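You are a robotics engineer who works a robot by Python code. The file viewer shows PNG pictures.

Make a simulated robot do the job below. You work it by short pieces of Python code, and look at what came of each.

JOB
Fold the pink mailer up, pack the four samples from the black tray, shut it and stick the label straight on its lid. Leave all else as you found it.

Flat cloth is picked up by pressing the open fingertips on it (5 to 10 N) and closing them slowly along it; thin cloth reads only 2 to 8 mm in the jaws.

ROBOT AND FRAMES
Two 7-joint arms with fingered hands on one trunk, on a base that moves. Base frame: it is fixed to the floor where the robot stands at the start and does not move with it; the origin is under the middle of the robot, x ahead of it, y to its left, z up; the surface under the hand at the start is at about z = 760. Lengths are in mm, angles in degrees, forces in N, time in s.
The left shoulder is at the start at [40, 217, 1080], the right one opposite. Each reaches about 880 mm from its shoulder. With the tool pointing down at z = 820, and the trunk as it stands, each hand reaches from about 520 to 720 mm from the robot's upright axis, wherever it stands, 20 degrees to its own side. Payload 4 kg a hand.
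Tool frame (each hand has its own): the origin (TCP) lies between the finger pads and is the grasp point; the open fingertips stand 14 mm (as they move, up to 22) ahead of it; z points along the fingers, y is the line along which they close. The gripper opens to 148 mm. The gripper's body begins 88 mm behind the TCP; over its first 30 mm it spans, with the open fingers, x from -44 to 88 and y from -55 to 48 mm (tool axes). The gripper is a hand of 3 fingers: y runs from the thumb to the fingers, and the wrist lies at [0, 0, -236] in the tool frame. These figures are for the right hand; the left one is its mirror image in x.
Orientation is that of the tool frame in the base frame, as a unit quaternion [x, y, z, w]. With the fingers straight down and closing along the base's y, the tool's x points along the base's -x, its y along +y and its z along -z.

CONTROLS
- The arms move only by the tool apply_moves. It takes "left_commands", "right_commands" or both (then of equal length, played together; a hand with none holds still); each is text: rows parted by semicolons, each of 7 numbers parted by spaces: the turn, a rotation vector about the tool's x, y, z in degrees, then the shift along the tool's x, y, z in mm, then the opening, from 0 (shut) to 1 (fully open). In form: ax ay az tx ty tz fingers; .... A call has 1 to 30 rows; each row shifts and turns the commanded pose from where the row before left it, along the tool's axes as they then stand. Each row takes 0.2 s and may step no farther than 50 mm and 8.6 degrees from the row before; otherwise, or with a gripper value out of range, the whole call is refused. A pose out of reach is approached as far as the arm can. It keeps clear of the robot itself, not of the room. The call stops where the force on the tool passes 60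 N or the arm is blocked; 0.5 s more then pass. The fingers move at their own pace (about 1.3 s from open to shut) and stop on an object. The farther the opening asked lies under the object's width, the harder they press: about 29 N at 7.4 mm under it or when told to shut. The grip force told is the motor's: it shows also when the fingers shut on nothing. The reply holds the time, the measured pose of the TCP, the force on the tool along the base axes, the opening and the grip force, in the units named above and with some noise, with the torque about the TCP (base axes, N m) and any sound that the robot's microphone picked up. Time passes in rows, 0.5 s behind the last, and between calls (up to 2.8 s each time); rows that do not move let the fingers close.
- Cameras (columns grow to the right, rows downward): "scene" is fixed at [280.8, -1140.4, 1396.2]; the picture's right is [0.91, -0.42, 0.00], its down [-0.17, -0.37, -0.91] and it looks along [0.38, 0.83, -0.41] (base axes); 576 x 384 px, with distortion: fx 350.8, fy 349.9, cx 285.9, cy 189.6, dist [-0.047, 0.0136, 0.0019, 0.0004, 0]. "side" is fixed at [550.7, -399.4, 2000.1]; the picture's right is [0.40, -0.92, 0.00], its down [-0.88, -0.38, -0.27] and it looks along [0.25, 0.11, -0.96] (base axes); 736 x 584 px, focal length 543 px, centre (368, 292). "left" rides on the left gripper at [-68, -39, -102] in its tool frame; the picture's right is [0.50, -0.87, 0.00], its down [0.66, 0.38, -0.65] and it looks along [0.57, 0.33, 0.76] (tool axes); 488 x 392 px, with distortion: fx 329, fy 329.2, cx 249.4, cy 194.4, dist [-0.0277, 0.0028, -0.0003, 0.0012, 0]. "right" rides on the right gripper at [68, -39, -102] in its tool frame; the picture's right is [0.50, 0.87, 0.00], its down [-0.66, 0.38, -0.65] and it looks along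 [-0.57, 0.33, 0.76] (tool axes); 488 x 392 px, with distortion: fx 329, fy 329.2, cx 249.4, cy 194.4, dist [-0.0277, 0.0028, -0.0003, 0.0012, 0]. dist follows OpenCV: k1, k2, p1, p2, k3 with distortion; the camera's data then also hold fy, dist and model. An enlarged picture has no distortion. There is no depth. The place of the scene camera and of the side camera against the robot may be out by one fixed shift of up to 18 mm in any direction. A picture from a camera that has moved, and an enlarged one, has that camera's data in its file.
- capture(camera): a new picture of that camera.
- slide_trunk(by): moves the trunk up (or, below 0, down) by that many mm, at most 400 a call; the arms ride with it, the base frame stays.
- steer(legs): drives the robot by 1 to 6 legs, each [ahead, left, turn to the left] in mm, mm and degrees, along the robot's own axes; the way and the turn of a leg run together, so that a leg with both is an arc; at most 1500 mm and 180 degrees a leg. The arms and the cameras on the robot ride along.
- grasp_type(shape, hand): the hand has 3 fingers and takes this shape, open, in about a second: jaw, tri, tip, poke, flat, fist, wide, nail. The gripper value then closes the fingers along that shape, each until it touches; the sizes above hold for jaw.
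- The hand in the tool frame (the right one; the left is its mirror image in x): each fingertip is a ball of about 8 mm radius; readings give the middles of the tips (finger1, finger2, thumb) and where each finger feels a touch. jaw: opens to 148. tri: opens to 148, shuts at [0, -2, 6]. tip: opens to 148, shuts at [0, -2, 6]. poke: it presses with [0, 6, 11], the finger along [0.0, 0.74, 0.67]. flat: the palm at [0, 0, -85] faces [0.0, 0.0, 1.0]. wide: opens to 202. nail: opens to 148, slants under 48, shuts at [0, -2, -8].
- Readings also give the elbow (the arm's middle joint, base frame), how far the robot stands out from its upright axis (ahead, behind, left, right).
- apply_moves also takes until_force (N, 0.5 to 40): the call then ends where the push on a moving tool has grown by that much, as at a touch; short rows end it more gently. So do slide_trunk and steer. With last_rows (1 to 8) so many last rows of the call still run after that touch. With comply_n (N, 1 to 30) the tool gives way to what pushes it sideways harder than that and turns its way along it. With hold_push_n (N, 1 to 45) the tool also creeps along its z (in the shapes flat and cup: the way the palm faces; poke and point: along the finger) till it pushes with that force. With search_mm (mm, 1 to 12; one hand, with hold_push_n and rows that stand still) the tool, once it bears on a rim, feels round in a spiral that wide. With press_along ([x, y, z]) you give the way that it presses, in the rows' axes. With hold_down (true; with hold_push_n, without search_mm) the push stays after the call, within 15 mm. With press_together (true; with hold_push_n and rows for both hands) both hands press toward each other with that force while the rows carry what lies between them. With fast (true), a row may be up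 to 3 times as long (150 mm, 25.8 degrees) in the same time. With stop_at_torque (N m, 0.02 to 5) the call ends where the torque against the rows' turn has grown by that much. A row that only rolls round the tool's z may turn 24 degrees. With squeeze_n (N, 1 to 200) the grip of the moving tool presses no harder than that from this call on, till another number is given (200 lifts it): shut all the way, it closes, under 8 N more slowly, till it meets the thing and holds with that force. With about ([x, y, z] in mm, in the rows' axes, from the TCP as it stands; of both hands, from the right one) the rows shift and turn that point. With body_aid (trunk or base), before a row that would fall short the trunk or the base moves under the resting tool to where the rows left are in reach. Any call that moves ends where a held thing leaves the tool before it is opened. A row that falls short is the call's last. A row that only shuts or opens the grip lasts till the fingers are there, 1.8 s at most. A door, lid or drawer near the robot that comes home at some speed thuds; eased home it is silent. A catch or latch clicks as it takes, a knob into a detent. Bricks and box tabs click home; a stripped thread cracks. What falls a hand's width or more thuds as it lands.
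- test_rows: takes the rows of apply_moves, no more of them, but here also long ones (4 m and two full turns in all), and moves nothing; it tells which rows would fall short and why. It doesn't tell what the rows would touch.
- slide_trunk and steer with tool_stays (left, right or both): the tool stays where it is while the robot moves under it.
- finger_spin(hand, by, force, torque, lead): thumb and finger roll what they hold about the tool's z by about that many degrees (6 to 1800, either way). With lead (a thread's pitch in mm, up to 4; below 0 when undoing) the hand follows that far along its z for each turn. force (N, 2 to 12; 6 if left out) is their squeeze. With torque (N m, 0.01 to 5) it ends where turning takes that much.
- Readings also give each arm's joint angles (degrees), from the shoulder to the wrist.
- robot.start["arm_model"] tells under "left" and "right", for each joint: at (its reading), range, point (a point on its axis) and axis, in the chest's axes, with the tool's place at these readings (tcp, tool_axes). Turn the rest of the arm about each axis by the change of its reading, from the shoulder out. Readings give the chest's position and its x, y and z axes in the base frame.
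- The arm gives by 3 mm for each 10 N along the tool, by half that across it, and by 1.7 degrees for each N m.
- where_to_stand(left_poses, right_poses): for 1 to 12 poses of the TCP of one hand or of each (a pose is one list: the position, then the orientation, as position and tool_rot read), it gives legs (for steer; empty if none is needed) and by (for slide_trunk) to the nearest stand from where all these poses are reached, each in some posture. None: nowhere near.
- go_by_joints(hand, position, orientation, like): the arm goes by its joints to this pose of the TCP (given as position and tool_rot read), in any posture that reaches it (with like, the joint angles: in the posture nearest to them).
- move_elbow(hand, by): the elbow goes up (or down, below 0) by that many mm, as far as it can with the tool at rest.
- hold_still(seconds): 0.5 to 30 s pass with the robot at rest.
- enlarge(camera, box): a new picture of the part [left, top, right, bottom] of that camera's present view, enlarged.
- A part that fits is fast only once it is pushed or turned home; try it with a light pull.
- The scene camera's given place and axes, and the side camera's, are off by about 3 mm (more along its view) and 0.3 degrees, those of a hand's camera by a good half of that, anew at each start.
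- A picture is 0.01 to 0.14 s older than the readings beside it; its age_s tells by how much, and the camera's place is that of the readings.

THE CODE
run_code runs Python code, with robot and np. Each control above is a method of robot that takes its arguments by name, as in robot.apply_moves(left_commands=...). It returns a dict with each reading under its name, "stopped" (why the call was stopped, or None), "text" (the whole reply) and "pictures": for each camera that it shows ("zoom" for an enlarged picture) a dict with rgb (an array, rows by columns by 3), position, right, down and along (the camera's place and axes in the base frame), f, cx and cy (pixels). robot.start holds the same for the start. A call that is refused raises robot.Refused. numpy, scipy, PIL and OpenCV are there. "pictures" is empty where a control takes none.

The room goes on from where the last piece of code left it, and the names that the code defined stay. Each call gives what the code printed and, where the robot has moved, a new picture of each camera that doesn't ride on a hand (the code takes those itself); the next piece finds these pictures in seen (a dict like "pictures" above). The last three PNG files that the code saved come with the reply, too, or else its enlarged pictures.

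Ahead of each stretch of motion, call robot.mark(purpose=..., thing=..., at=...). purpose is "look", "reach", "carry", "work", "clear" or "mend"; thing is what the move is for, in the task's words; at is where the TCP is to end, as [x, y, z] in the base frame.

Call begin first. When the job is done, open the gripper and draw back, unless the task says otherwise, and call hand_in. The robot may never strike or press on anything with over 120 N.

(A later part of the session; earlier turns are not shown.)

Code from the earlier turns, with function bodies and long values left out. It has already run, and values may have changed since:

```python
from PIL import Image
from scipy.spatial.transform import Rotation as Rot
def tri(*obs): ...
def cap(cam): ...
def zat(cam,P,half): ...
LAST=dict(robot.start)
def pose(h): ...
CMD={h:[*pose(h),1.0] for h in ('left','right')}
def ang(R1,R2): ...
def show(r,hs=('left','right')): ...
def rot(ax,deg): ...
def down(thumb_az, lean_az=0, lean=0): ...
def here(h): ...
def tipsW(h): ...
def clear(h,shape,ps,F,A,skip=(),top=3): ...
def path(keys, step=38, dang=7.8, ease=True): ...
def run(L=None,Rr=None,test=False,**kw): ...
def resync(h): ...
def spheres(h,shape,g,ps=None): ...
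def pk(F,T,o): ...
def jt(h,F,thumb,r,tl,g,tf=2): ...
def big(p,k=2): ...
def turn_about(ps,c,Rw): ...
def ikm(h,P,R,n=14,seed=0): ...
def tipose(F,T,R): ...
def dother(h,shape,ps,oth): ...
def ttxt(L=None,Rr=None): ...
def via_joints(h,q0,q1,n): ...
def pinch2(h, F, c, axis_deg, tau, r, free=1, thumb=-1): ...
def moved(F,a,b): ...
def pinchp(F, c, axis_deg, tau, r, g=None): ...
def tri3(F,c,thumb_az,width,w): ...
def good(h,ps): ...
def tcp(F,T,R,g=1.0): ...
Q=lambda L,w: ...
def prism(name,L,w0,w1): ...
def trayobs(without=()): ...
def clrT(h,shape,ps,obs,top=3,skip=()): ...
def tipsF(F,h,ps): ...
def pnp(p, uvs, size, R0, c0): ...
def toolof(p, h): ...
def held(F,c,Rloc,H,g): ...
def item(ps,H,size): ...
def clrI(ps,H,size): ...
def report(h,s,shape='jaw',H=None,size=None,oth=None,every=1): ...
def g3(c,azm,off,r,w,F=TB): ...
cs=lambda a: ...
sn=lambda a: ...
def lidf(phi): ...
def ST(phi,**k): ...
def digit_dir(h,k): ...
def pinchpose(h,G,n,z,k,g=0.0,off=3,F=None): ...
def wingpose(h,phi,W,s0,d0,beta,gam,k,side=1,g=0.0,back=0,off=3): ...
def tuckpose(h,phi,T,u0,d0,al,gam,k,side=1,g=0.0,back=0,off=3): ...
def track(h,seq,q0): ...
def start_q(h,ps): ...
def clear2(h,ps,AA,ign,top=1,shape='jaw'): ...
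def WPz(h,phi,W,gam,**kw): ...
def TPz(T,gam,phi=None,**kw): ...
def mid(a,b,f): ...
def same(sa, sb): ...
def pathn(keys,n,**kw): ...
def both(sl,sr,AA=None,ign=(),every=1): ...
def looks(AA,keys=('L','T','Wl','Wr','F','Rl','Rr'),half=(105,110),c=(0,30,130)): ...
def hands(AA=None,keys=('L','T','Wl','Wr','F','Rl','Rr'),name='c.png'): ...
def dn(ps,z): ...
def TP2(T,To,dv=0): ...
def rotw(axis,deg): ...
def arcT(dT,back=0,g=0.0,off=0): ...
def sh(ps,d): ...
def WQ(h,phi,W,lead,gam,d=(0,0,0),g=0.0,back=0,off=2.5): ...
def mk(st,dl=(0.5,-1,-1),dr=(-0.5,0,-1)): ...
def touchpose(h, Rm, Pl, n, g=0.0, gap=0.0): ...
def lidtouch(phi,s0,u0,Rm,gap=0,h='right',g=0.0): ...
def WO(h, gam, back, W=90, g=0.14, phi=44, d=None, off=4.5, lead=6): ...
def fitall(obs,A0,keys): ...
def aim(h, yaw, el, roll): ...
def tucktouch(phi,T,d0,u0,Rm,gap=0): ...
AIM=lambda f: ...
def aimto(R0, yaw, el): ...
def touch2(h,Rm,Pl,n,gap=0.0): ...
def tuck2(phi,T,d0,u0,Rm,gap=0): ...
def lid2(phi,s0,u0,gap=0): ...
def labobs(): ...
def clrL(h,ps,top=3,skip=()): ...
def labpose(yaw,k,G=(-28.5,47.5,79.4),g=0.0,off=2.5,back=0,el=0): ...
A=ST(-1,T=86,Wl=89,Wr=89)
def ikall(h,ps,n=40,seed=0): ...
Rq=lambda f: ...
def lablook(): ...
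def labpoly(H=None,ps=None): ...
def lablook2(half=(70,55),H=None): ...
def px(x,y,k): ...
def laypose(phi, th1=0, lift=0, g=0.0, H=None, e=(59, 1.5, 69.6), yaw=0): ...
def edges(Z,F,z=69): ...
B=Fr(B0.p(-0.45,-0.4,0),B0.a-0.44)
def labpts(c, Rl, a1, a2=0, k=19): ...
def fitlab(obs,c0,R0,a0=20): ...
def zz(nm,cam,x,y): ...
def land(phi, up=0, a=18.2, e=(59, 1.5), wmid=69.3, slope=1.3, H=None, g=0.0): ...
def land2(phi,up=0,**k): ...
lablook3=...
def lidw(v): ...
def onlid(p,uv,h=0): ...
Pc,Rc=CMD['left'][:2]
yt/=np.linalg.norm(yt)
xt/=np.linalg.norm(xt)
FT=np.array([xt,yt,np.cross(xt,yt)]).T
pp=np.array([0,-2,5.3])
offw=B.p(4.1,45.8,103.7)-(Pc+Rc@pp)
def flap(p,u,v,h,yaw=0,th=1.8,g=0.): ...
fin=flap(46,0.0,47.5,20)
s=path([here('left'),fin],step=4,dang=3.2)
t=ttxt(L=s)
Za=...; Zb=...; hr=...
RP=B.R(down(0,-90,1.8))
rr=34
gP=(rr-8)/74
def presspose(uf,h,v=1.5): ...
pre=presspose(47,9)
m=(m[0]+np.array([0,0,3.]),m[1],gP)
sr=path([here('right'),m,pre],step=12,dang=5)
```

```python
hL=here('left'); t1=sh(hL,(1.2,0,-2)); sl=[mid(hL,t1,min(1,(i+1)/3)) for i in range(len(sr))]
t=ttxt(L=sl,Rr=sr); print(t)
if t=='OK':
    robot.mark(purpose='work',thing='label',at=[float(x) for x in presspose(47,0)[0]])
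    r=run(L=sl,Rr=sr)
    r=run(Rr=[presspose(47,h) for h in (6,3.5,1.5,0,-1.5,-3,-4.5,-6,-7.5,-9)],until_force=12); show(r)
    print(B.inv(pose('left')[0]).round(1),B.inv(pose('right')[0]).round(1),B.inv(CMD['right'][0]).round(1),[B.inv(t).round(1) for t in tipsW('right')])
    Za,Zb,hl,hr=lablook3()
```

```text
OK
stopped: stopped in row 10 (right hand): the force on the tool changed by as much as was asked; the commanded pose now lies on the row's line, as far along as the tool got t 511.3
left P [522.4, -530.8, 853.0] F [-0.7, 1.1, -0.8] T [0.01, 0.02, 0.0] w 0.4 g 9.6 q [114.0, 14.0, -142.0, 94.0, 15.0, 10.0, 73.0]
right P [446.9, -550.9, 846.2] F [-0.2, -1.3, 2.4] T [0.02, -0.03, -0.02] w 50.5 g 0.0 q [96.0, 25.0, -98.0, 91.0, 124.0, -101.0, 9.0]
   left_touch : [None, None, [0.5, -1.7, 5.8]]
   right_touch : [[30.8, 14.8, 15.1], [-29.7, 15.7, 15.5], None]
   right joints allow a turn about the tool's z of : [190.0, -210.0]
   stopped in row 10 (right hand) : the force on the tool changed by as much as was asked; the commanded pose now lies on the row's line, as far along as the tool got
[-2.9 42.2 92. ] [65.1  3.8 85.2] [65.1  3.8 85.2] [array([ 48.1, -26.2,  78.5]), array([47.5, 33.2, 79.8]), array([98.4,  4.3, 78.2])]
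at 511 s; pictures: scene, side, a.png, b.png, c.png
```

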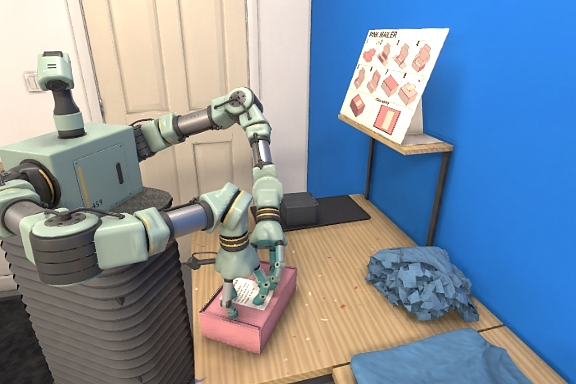

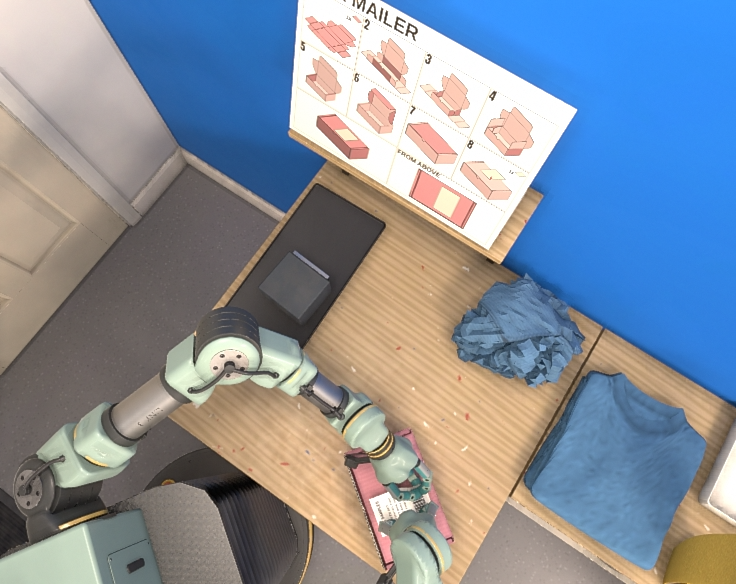

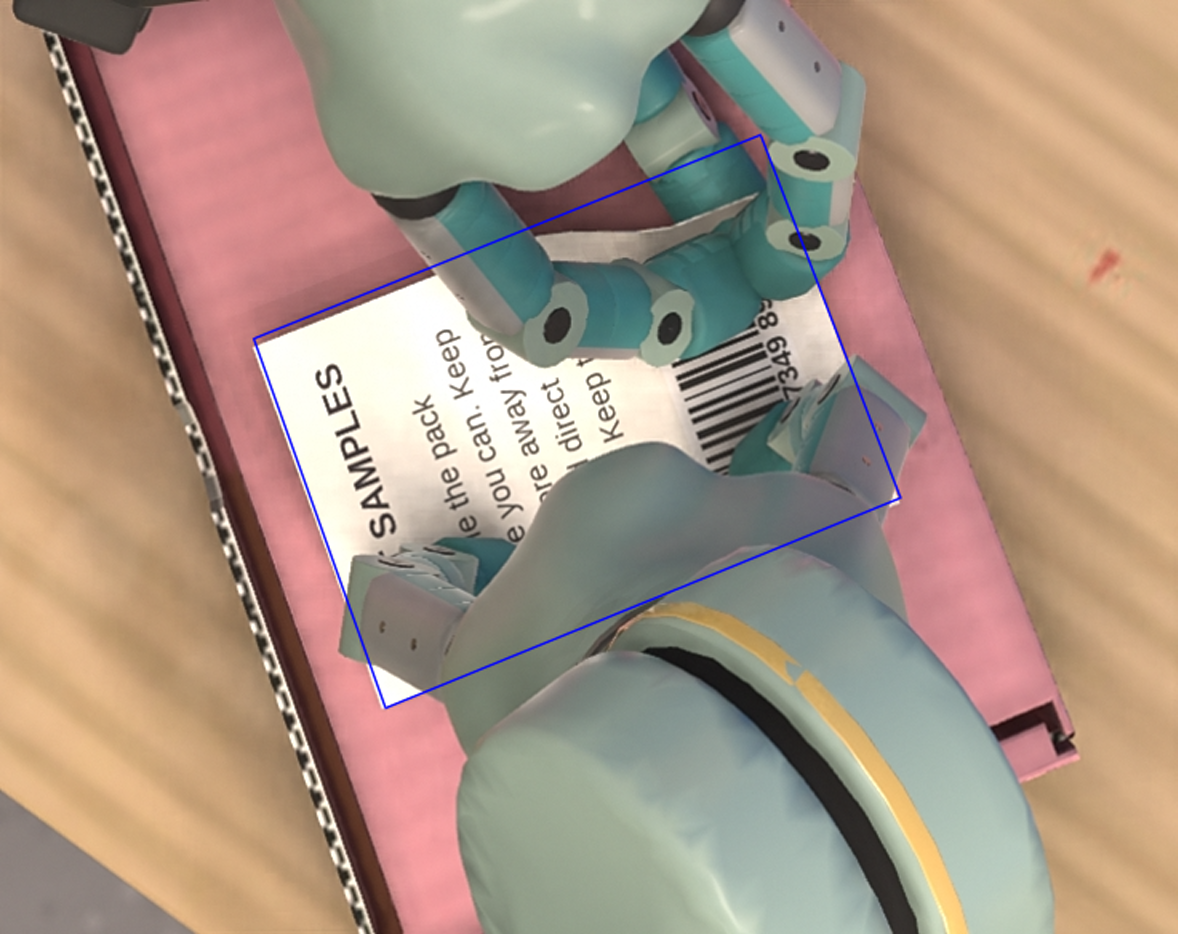

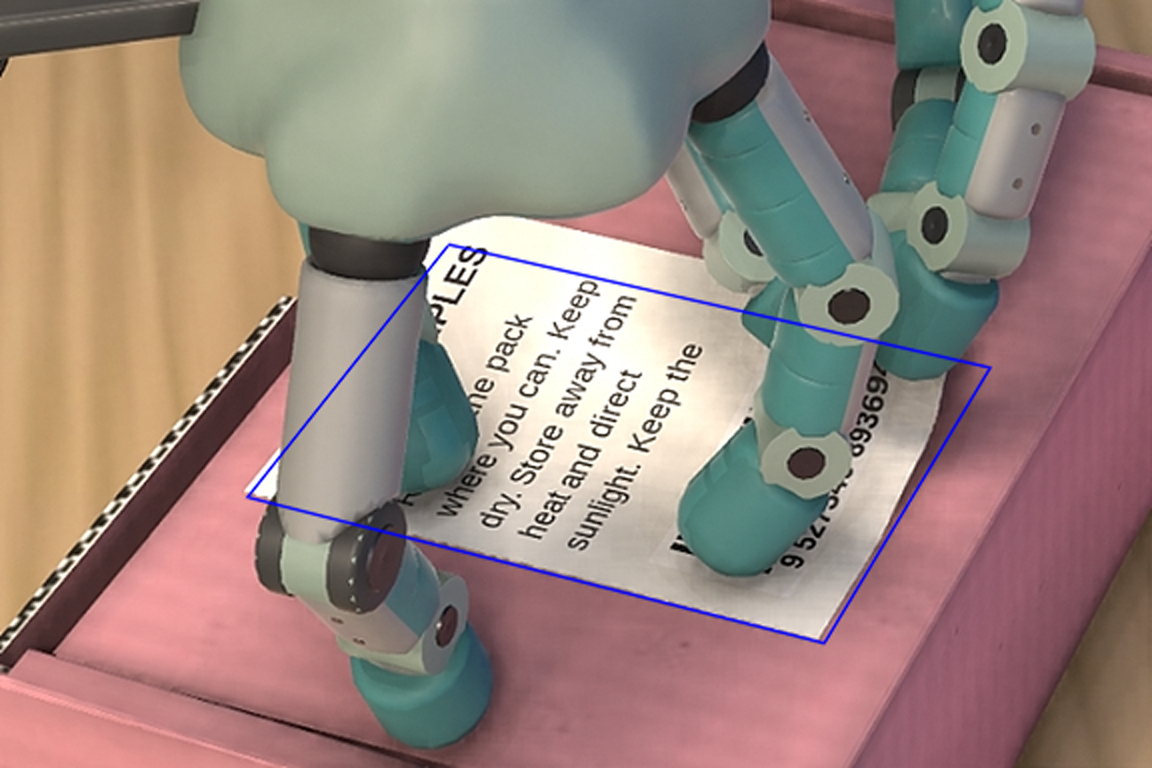

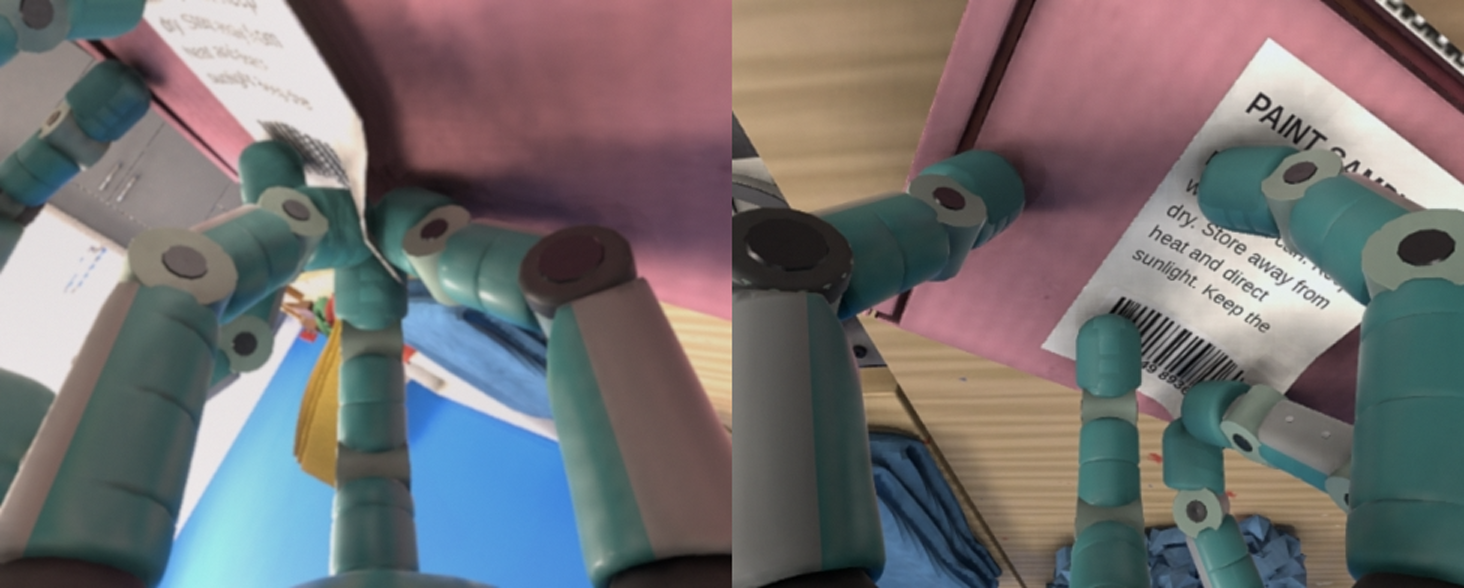

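```python
print(resync('left'))
hL=here('left'); Rl_=hL[1]; ty,tz=Rl_[:,1],Rl_[:,2]
rel=[(hL[0]+3.5*ty,Rl_,0.06),(hL[0]+6*ty-1*tz,Rl_,0.1),(hL[0]+6*ty-7*tz,Rl_,0.1),(hL[0]+5*ty-17*tz,Rl_,0.1),(hL[0]+4*ty-32*tz,Rl_,0.1)]
k1=(hL[0]+4*ty-70*tz,flap(41,0,0,0)[1],0.25); restL=(B.p(-235,15,250),flap(30,0,0,0,yaw=5)[1],1.0)
sl=rel+path([rel[-1],k1,restL],step=30,dang=5)
both(sl,None); t=ttxt(L=sl); print(t)
```

```text
[-0.2 -0.6  0.7]
0 [-0. 42. 94.] [ 114   13 -142   93   15   10   74] 0 [(2.4, 'th0.0', 'L')] | [65.  4. 85.] [  95   25  -98   91  124 -101    9] 0 [(0.2, 'f10.0', 'L')] 15.4
1 [ 1. 42. 97.] [ 114   13 -142   93   16   10   74] 0 [(2.8, 'th0.0', 'L')] | [65.  4. 85.] [  95   25  -98   91  124 -101    9] 0 [(0.2, 'f10.0', 'L')] 13.1
2 [ -3.  40. 101.] [ 115   14 -142   94   15   10   74] 0 [(6.9, 'th0.0', 'L')] | [65.  4. 85.] [  95   25  -98   91  124 -101    9] 0 [(0.2, 'f10.0', 'L')] 16.9
3 [-11.  37. 107.] [ 116   15 -142   95   15   11   74] 0 [(13.3, 'th0.0', 'L')] | [65.  4. 85.] [  95   25  -98   91  124 -101    9] 0 [(0.2, 'f10.0', 'L')] 24.1
4 [-21.  33. 117.] [ 118   16 -143   97   15   11   73] 0 [(23.1, 'th0.0', 'L')] | [65.  4. 85.] [  95   25  -98   91  124 -101    9] 0 [(0.2, 'f10.0', 'L')] 32.3
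5 [-39.  25. 136.] [ 118   22 -141  100   14   13   71] 0 [(36.2, 'th0.0', 'L')] | [65.  4. 85.] [  95   25  -98   91  124 -101    9] 0 [(0.2, 'f10.0', 'L')] 48.1
6 [-59.  19. 154.] [ 120   26 -141  102   13   15   70] 0 [(47.3, 'th0.0', 'L')] | [65.  4. 85.] [  95   25  -98   91  124 -101    9] 0 [(0.2, 'f10.0', 'L')] 54.5
7 [-80.  14. 170.] [ 122   30 -141  104   12   17   69] 0 [(57.2, 'th0.5', 'Il')] | [65.  4. 85.] [  95   25  -98   91  124 -101    9] 0 [(0.2, 'f10.0', 'L')] 65.7
8 [-102.   11.  185.] [ 124   33 -143  105   11   20   69] 0 [(66.5, 'th0.0', 'Rl')] | [65.  4. 85.] [  95   25  -98   91  124 -101    9] 0 [(0.2, 'f10.0', 'L')] 82.9
9 [-124.    8.  200.] [ 126   37 -144  105   10   23   68] 0 [(81.1, 'th0.0', 'Rl')] | [65.  4. 85.] [  95   25  -98   91  124 -101    9] 0 [(0.2, 'f10.0', 'L')] 104.0
10 [-148.    8.  214.] [ 128   40 -145  104    6   27   69] 0 [(99.8, 'th0.0', 'Rl')] | [65.  4. 85.] [  95   25  -98   91  124 -101    9] 0 [(0.2, 'f10.0', 'L')] 127.2
11 [-172.    8.  226.] [ 129   44 -145  103    2   31   71] 0 [(120.8, 'th0.0', 'Rl')] | [65.  4. 85.] [  95   25  -98   91  124 -101    9] 0 [(0.2, 'f10.0', 'L')] 144.0
12 [-197.   10.  237.] [ 130   47 -145  101   -2   36   71] 0 [(143.1, 'th0.0', 'Rl')] | [65.  4. 85.] [  95   25  -98   91  124 -101    9] 0 [(0.2, 'f10.0', 'L')] 159.9
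13 [-222.   13.  246.] [ 131   49 -145   98   -5   41   71] 0 [(166.0, 'th0.0', 'Rl')] | [65.  4. 85.] [  95   25  -98   91  124 -101    9] 0 [(0.2, 'f10.0', 'L')] 177.9
14 [-235.   15.  250.] [ 131   51 -145   96   -6   43   70] 0 [(168.1, 'th0.0', 'table')] | [65.  4. 85.] [  95   25  -98   91  124 -101    9] 0 [(0.2, 'f10.0', 'L')] 187.6
OK
at 511 s; pictures: scene, side
```

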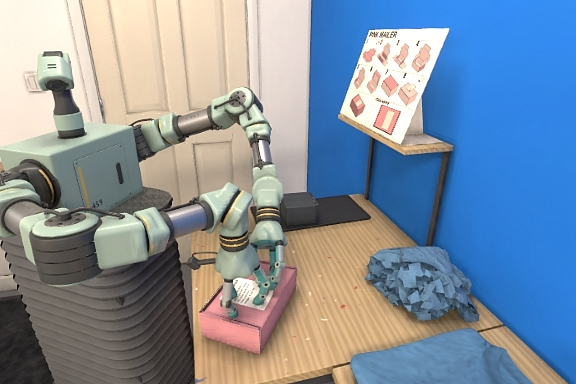

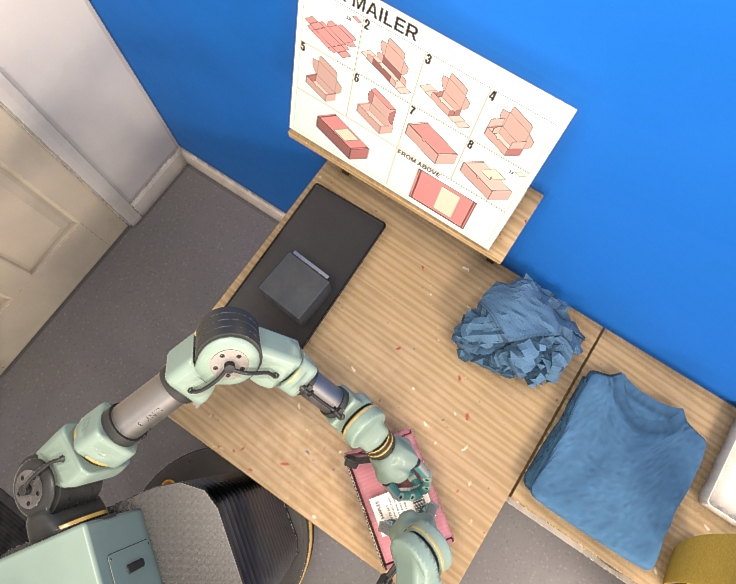

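```python
robot.mark(purpose='work',thing='label',at=[float(x) for x in CMD['right'][0]])
hR=here('right'); r=run(Rr=[hR]*3,hold_push_n=10,hold_down=True); show(r,('right',))
rel=[sh(p_,(0,0,0.8)) for p_ in rel]+[sl[5]]
robot.mark(purpose='clear',thing='label',at=[float(x) for x in rel[-1][0]])
r=run(L=rel); show(r)
Za,Zb,hl,hr=lablook3()
```

```text
stopped: None t 512.6
right P [446.8, -549.4, 844.0] F [-1.3, 0.4, 8.6] T [0.05, -0.09, 0.03] w 52.7 g 0.0 q [95.0, 25.0, -98.0, 91.0, 124.0, -100.0, 9.0]
   left_mean force : [0.56, -0.61, -0.08]
   left_touch : [None, None, [0.0, -1.6, 6.1]]
   right_mean force : [-0.71, 0.5, 6.98]
   right_still pressing with : 10
   right_touch : [[30.2, 15.1, 15.0], [-29.9, 13.4, 14.8], [0.8, -36.8, 15.1]]
   right joints allow a turn about the tool's z of : [190.0, -210.0]
stopped: None t 514.5
left P [537.4, -493.7, 897.8] F [1.0, -0.5, 0.2] T [-0.03, 0.0, -0.02] w 35.5 g 0.0 q [118.0, 22.0, -141.0, 100.0, 14.0, 13.0, 71.0]
right P [448.9, -548.8, 845.8] F [2.0, 1.8, 10.4] T [0.09, -0.04, -0.08] w 52.3 g 0.0 q [95.0, 25.0, -97.0, 91.0, 124.0, -100.0, 9.0]
   left_touch : [None, None, [-0.8, -19.2, 4.3]]
   right_still pressing with : 10
   right_touch : [[29.5, 14.8, 15.2], [-29.9, 18.0, 14.3], [1.1, -36.9, 15.0]]
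   left joints allow a turn about the tool's z of : [310.0, -120.0]
at 515 s; pictures: scene, side, a.png, b.png, c.png
```

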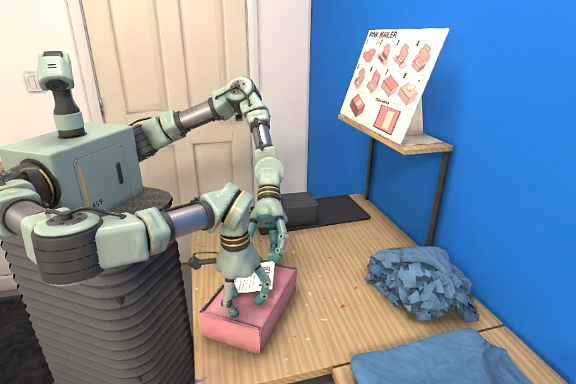

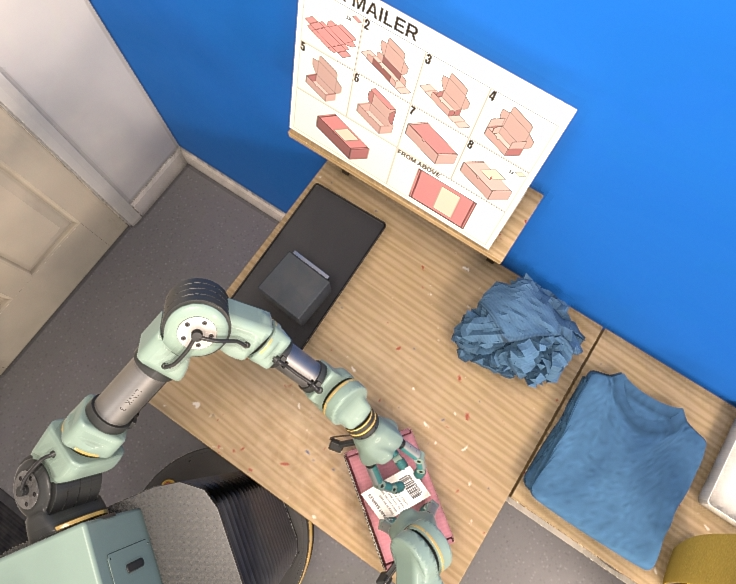

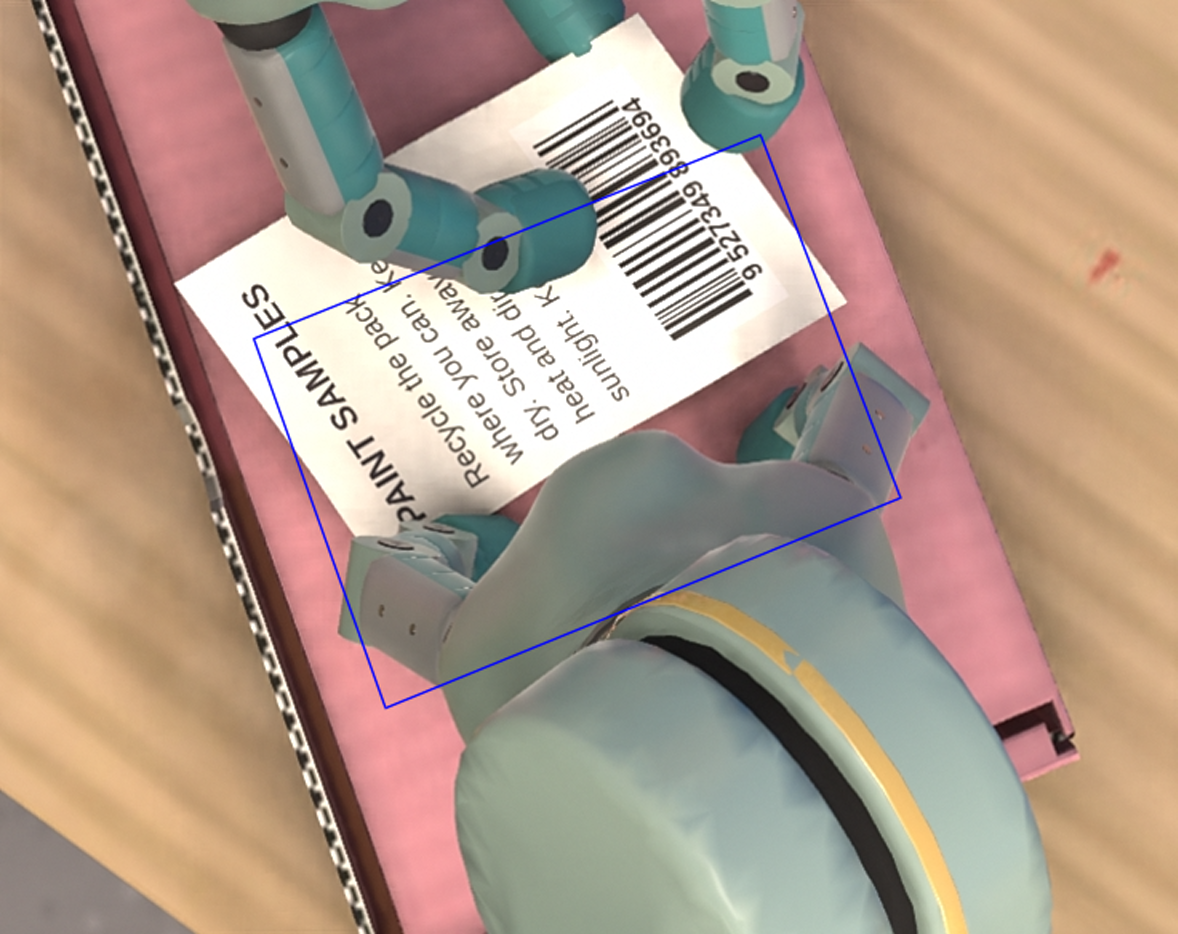

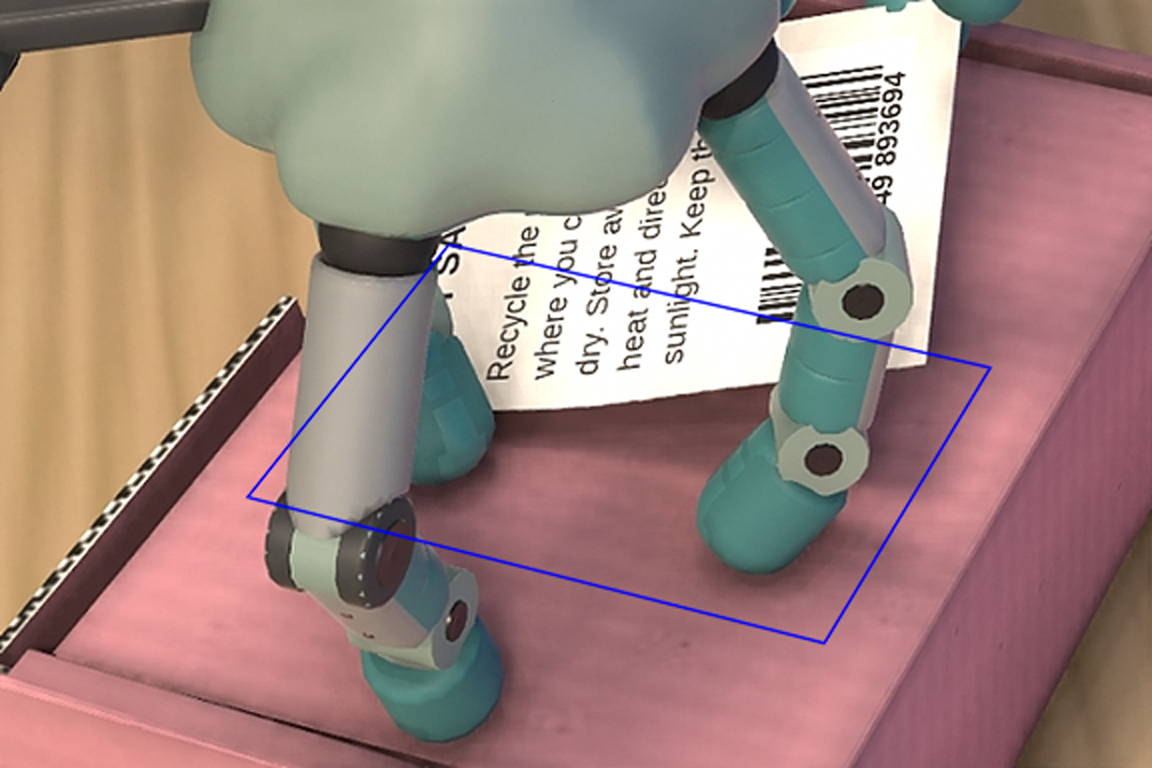

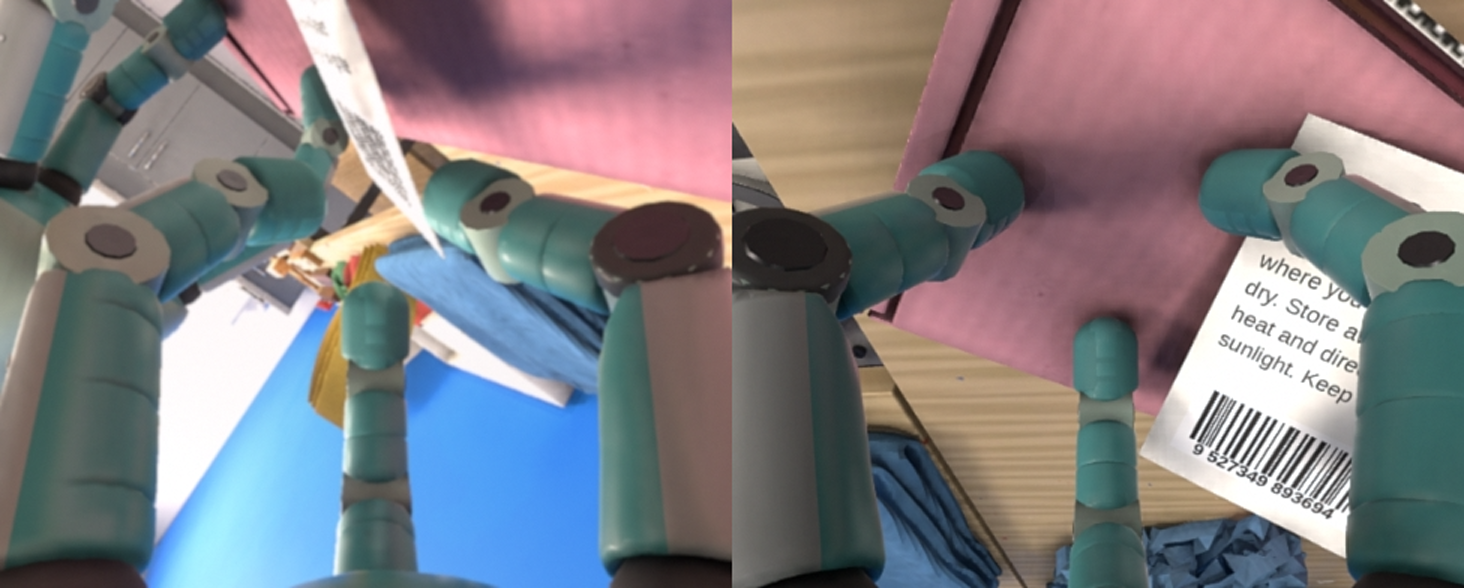

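```python
Z1=zat('side',B.p(-5,0,110),55); Z2=zat('scene',B.p(-10,10,110),38)
Image.fromarray(big(Z1,1.6)).save('a.png'); Image.fromarray(big(Z2,2)).save('b.png')
hr=cap('right'); hl=cap('left'); Image.fromarray(big(hl,2.4)).save('c.png')
for k,o in (('FR',[(Za,px(848,301,1.6)),(Zb,px(926,365,2))]),('FL',[(Za,px(638,13,1.6)),(hl,px(445,260,1.5))]),('FR',[(Za,px(848,301,1.6)),(hr,px(1141-732,453,1.5))])):
    X,e=tri(*o); X=B.inv(X); print(k,X.round(1),e,'above lid',round(X[2]-lidw(X[1]),1))
print('NR',[onlid(hr,px(1308-732,113,1.5),h).round(1) for h in (1,5,10)])
print([B.inv(t).round(1) for t in tipsW('left')],LAST['left_fingertips'])
print(r['text'])
```

```text
FR [17.  60.7 98.1] [0.3, 0.3] above lid 27.6
FL [-50.4  39.3 126.9] [1.7, 1.7] above lid 57.1
FR [16.3 60.6 98.6] [0.6, 0.6] above lid 28.1
NR [array([ 35.9, -49.2,  68. ]), array([ 38.1, -49.8,  71.9]), array([ 40.9, -50.6,  76.9])]
[array([-23.6,   8.2, 137.6]), array([-31.2,  47.3, 145.3]), array([-52.8,  28.1, 113.7])] [[-20.3, 11.5, 5.8], [20.2, 11.9, 6.3], [0.1, -26.0, 6.2]]
clock: 514.5
left_position: [537.4, -493.7, 897.8]
left_tool_rot: [0.857, -0.301, -0.035, 0.417]
left_ft_force: [1.0, -0.5, 0.2]
left_torque: [-0.03, 0.0, -0.02]
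left_width: 35.5
left_grip_force: 0.0
left_shape: jaw
left_fingertips: [[-20.3, 11.5, 5.8], [20.2, 11.9, 6.3], [0.1, -26.0, 6.2]]
left_touch: [-, -, [-0.8, -19.2, 4.3]]
left_joint angles: [118.4, 22.1, -141.0, 99.9, 14.0, 12.8, 71.2]
left_elbow: [614.5, -103.0, 1221.1]
right_position: [448.9, -548.8, 845.8]
right_tool_rot: [0.39, 0.921, -0.002, 0.017]
right_ft_force: [2.0, 1.8, 10.4]
right_still pressing with: 10
right_torque: [0.09, -0.04, -0.08]
right_width: 52.3
right_grip_force: 0.0
right_shape: jaw
right_fingertips: [[29.7, 18.2, 5.9], [-31.2, 16.7, 6.1], [-0.2, -34.2, 7.3]]
right_touch: [[29.5, 14.8, 15.2], [-29.9, 18.0, 14.3], [1.1, -36.9, 15.0]]
right_joint angles: [95.3, 25.1, -97.4, 91.0, 123.8, -100.3, 9.1]
right_elbow: [168.5, -618.2, 1106.6]
left joints allow a turn about the tool's z of: [310.0, -120.0]
trunk travel left (down, up): [-248.0, 258.0]
robot x, y, heading: [127.8, -106.0, -43.0]
stands out: [614.0, 276.0, 413.0, 412.0]
chest position: [129.6, -108.2, 1078.3]
chest axes: [[0.7285, -0.685, -0.0042], [0.685, 0.7286, -0.0004], [0.0034, -0.0026, 1.0]]
at 515 s; pictures: a.png, b.png, c.png
```

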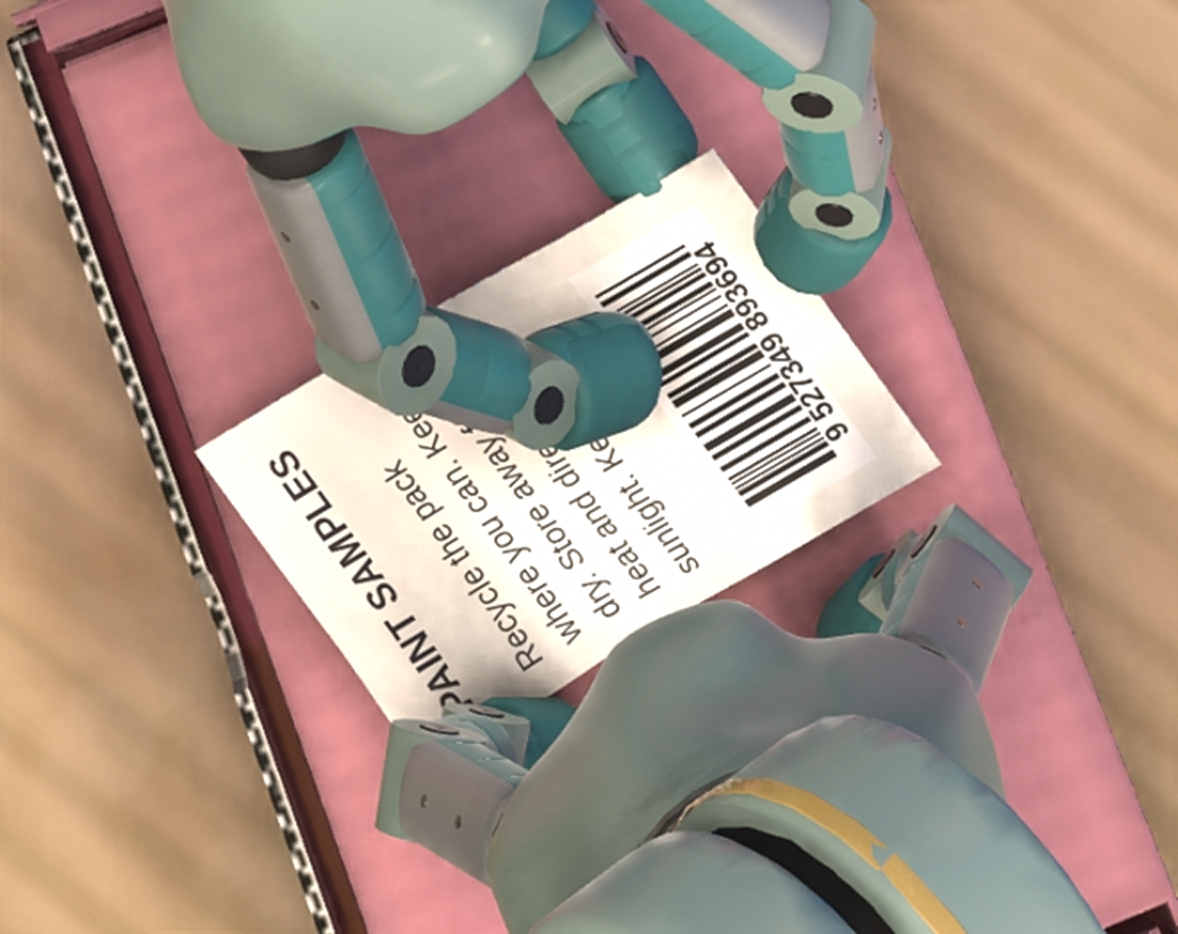

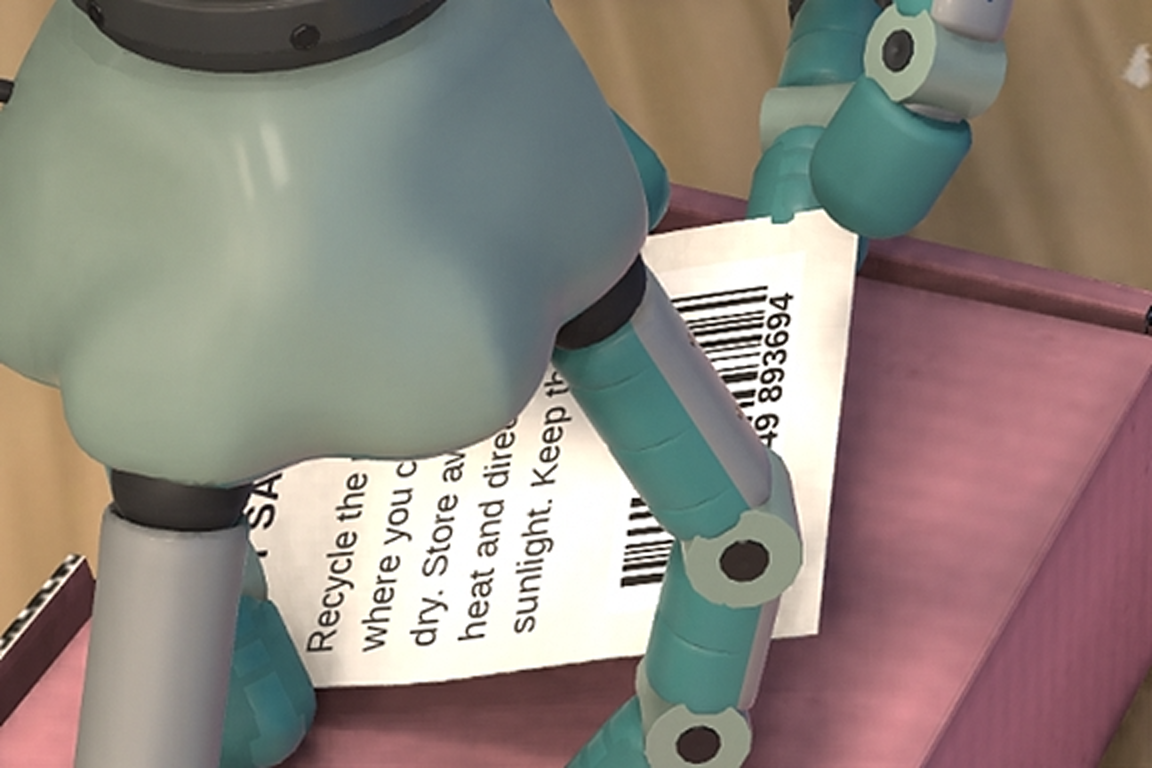

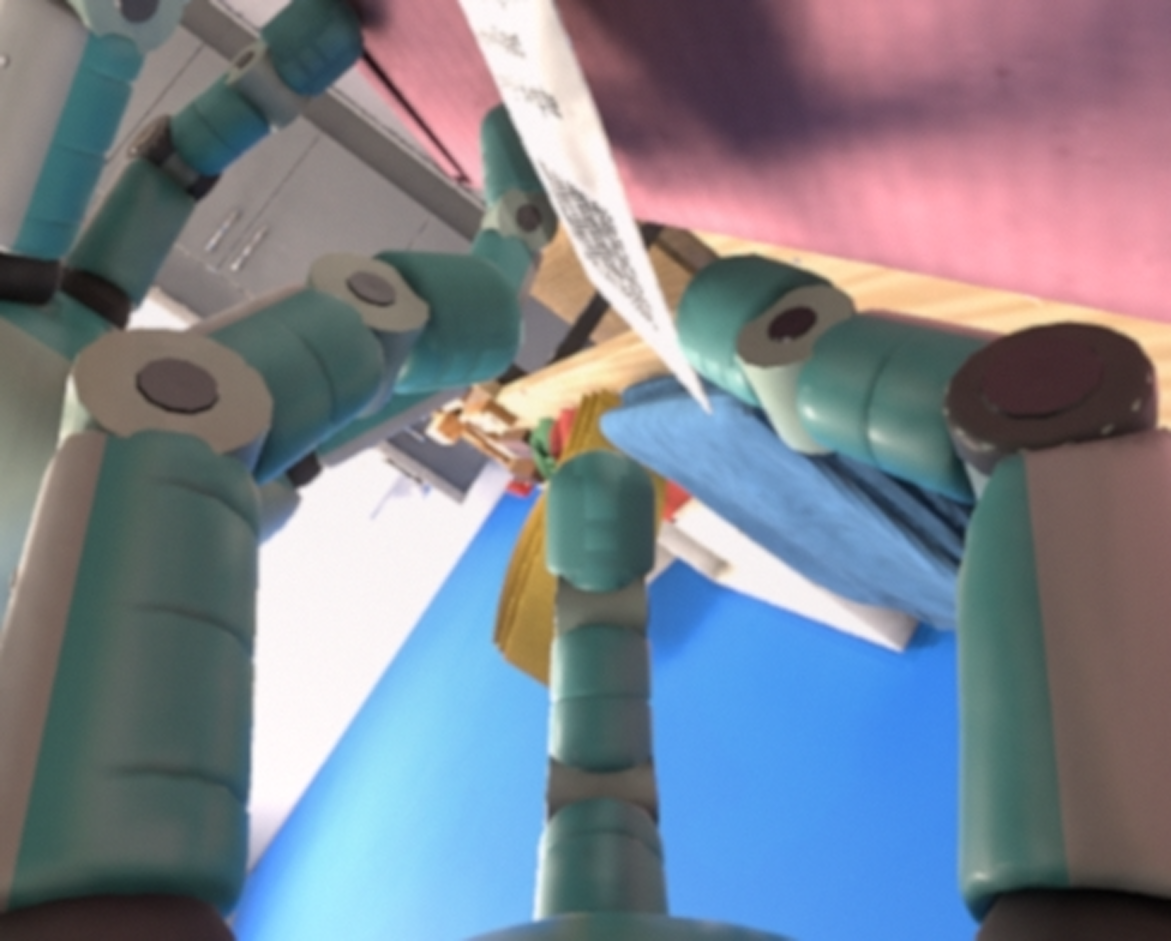

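```python
print(resync('right'),resync('left'))
hR=here('right'); hL=here('left')
wait=(B.p(92,-8,108),B.R(down(0,0,20)),0.2)
sr=path([hR,sh(hR,(5,0,7)),wait],step=10,dang=5)
sl=[hL]+[(hL[0]-hL[1][:,1]*d,hL[1],g) for d,g in ((2,0.17),(4,0.09),(6,0.0))]; sl+=[sl[-1]]*(len(sr)-len(sl)+1)
both(sl,sr); t=ttxt(L=sl,Rr=sr); print(t)
if t=='OK':
    robot.mark(purpose='mend',thing='label',at=[float(x) for x in sl[-1][0]])
    r=run(L=sl,Rr=sr,squeeze_n=8); show(r); print(r['left_fingertips'])
    Za,Zb,hl,hr=lablook3()
```

```text
[-2.7 -1.5 -5.4] [-1.6 -0.5  0.8]
0 [-38.  25. 138.] [ 118   22 -141  100   14   13   71] 0 [(37.6, 'th0.0', 'L')] | [70.  3. 86.] [  96   26  -97   91  125 -101    8] 0 [(1.2, 'th0.0', 'Ir')] 52.8
1 [-39.  25. 136.] [ 118   22 -141  100   14   13   71] 0 [(38.1, 'th0.0', 'L')] | [75.  2. 92.] [ 94  29 -95  92 125 -99   5] 0 [(4.0, 'th0.0', 'Ir')] 63.1
2 [-41.  25. 135.] [ 118   22 -141  100   14   13   71] 0 [(41.0, 'th0.0', 'L')] | [80. -0. 98.] [ 93  33 -92  94 125 -97   2] 0 [(7.2, 'th0.0', 'Ir')] 74.2
3 [-42.  25. 133.] [ 118   22 -141  100   14   13   71] 0 [(44.2, 'th0.5', 'L')] | [ 85.  -3. 102.] [ 92  36 -90  95 126 -94  -1] 0 [(10.4, 'th0.0', 'Ir')] 84.8
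4 [-42.  25. 133.] [ 118   22 -141  100   14   13   71] 0 [(44.2, 'th0.5', 'L')] | [ 90.  -6. 106.] [ 90  38 -87  96 127 -92  -4] 0 [(13.3, 'th0.0', 'Rr')] 91.4
5 [-42.  25. 133.] [ 118   22 -141  100   14   13   71] 0 [(44.2, 'th0.5', 'L')] | [ 92.  -8. 108.] [ 89  40 -86  96 127 -91  -5] 0 [(14.6, 'th0.0', 'Rr')] 94.8
6 [-42.  25. 133.] [ 118   22 -141  100   14   13   71] 0 [(44.2, 'th0.5', 'L')] | [ 92.  -8. 108.] [ 89  40 -86  96 127 -91  -5] 0 [(14.6, 'th0.0', 'Rr')] 94.8
OK
stopped: None t 517.2
left P [539.9, -489.9, 894.3] F [0.5, 0.7, 0.5] T [0.0, 0.0, -0.02] w 14.1 g 6.0 q [118.0, 23.0, -141.0, 100.0, 14.0, 13.0, 71.0]
right P [420.6, -560.2, 869.0] F [0.6, -1.1, -0.6] T [0.0, 0.01, -0.01] w 29.4 g 0.0 q [90.0, 40.0, -86.0, 96.0, 127.0, -91.0, -4.0]
   left_touch : [[-5.0, -1.4, 3.3], [6.0, -1.3, 2.6], [0.2, -2.9, 2.7]]
   left joints allow a turn about the tool's z of : [310.0, -120.0]
   right joints allow a turn about the tool's z of : [220.0, -210.0]
[[-7.6, 4.8, 3.3], [7.8, 5.0, 3.3], [-0.4, -10.4, 3.9]]
at 517 s; pictures: scene, side, a.png, b.png, c.png
```

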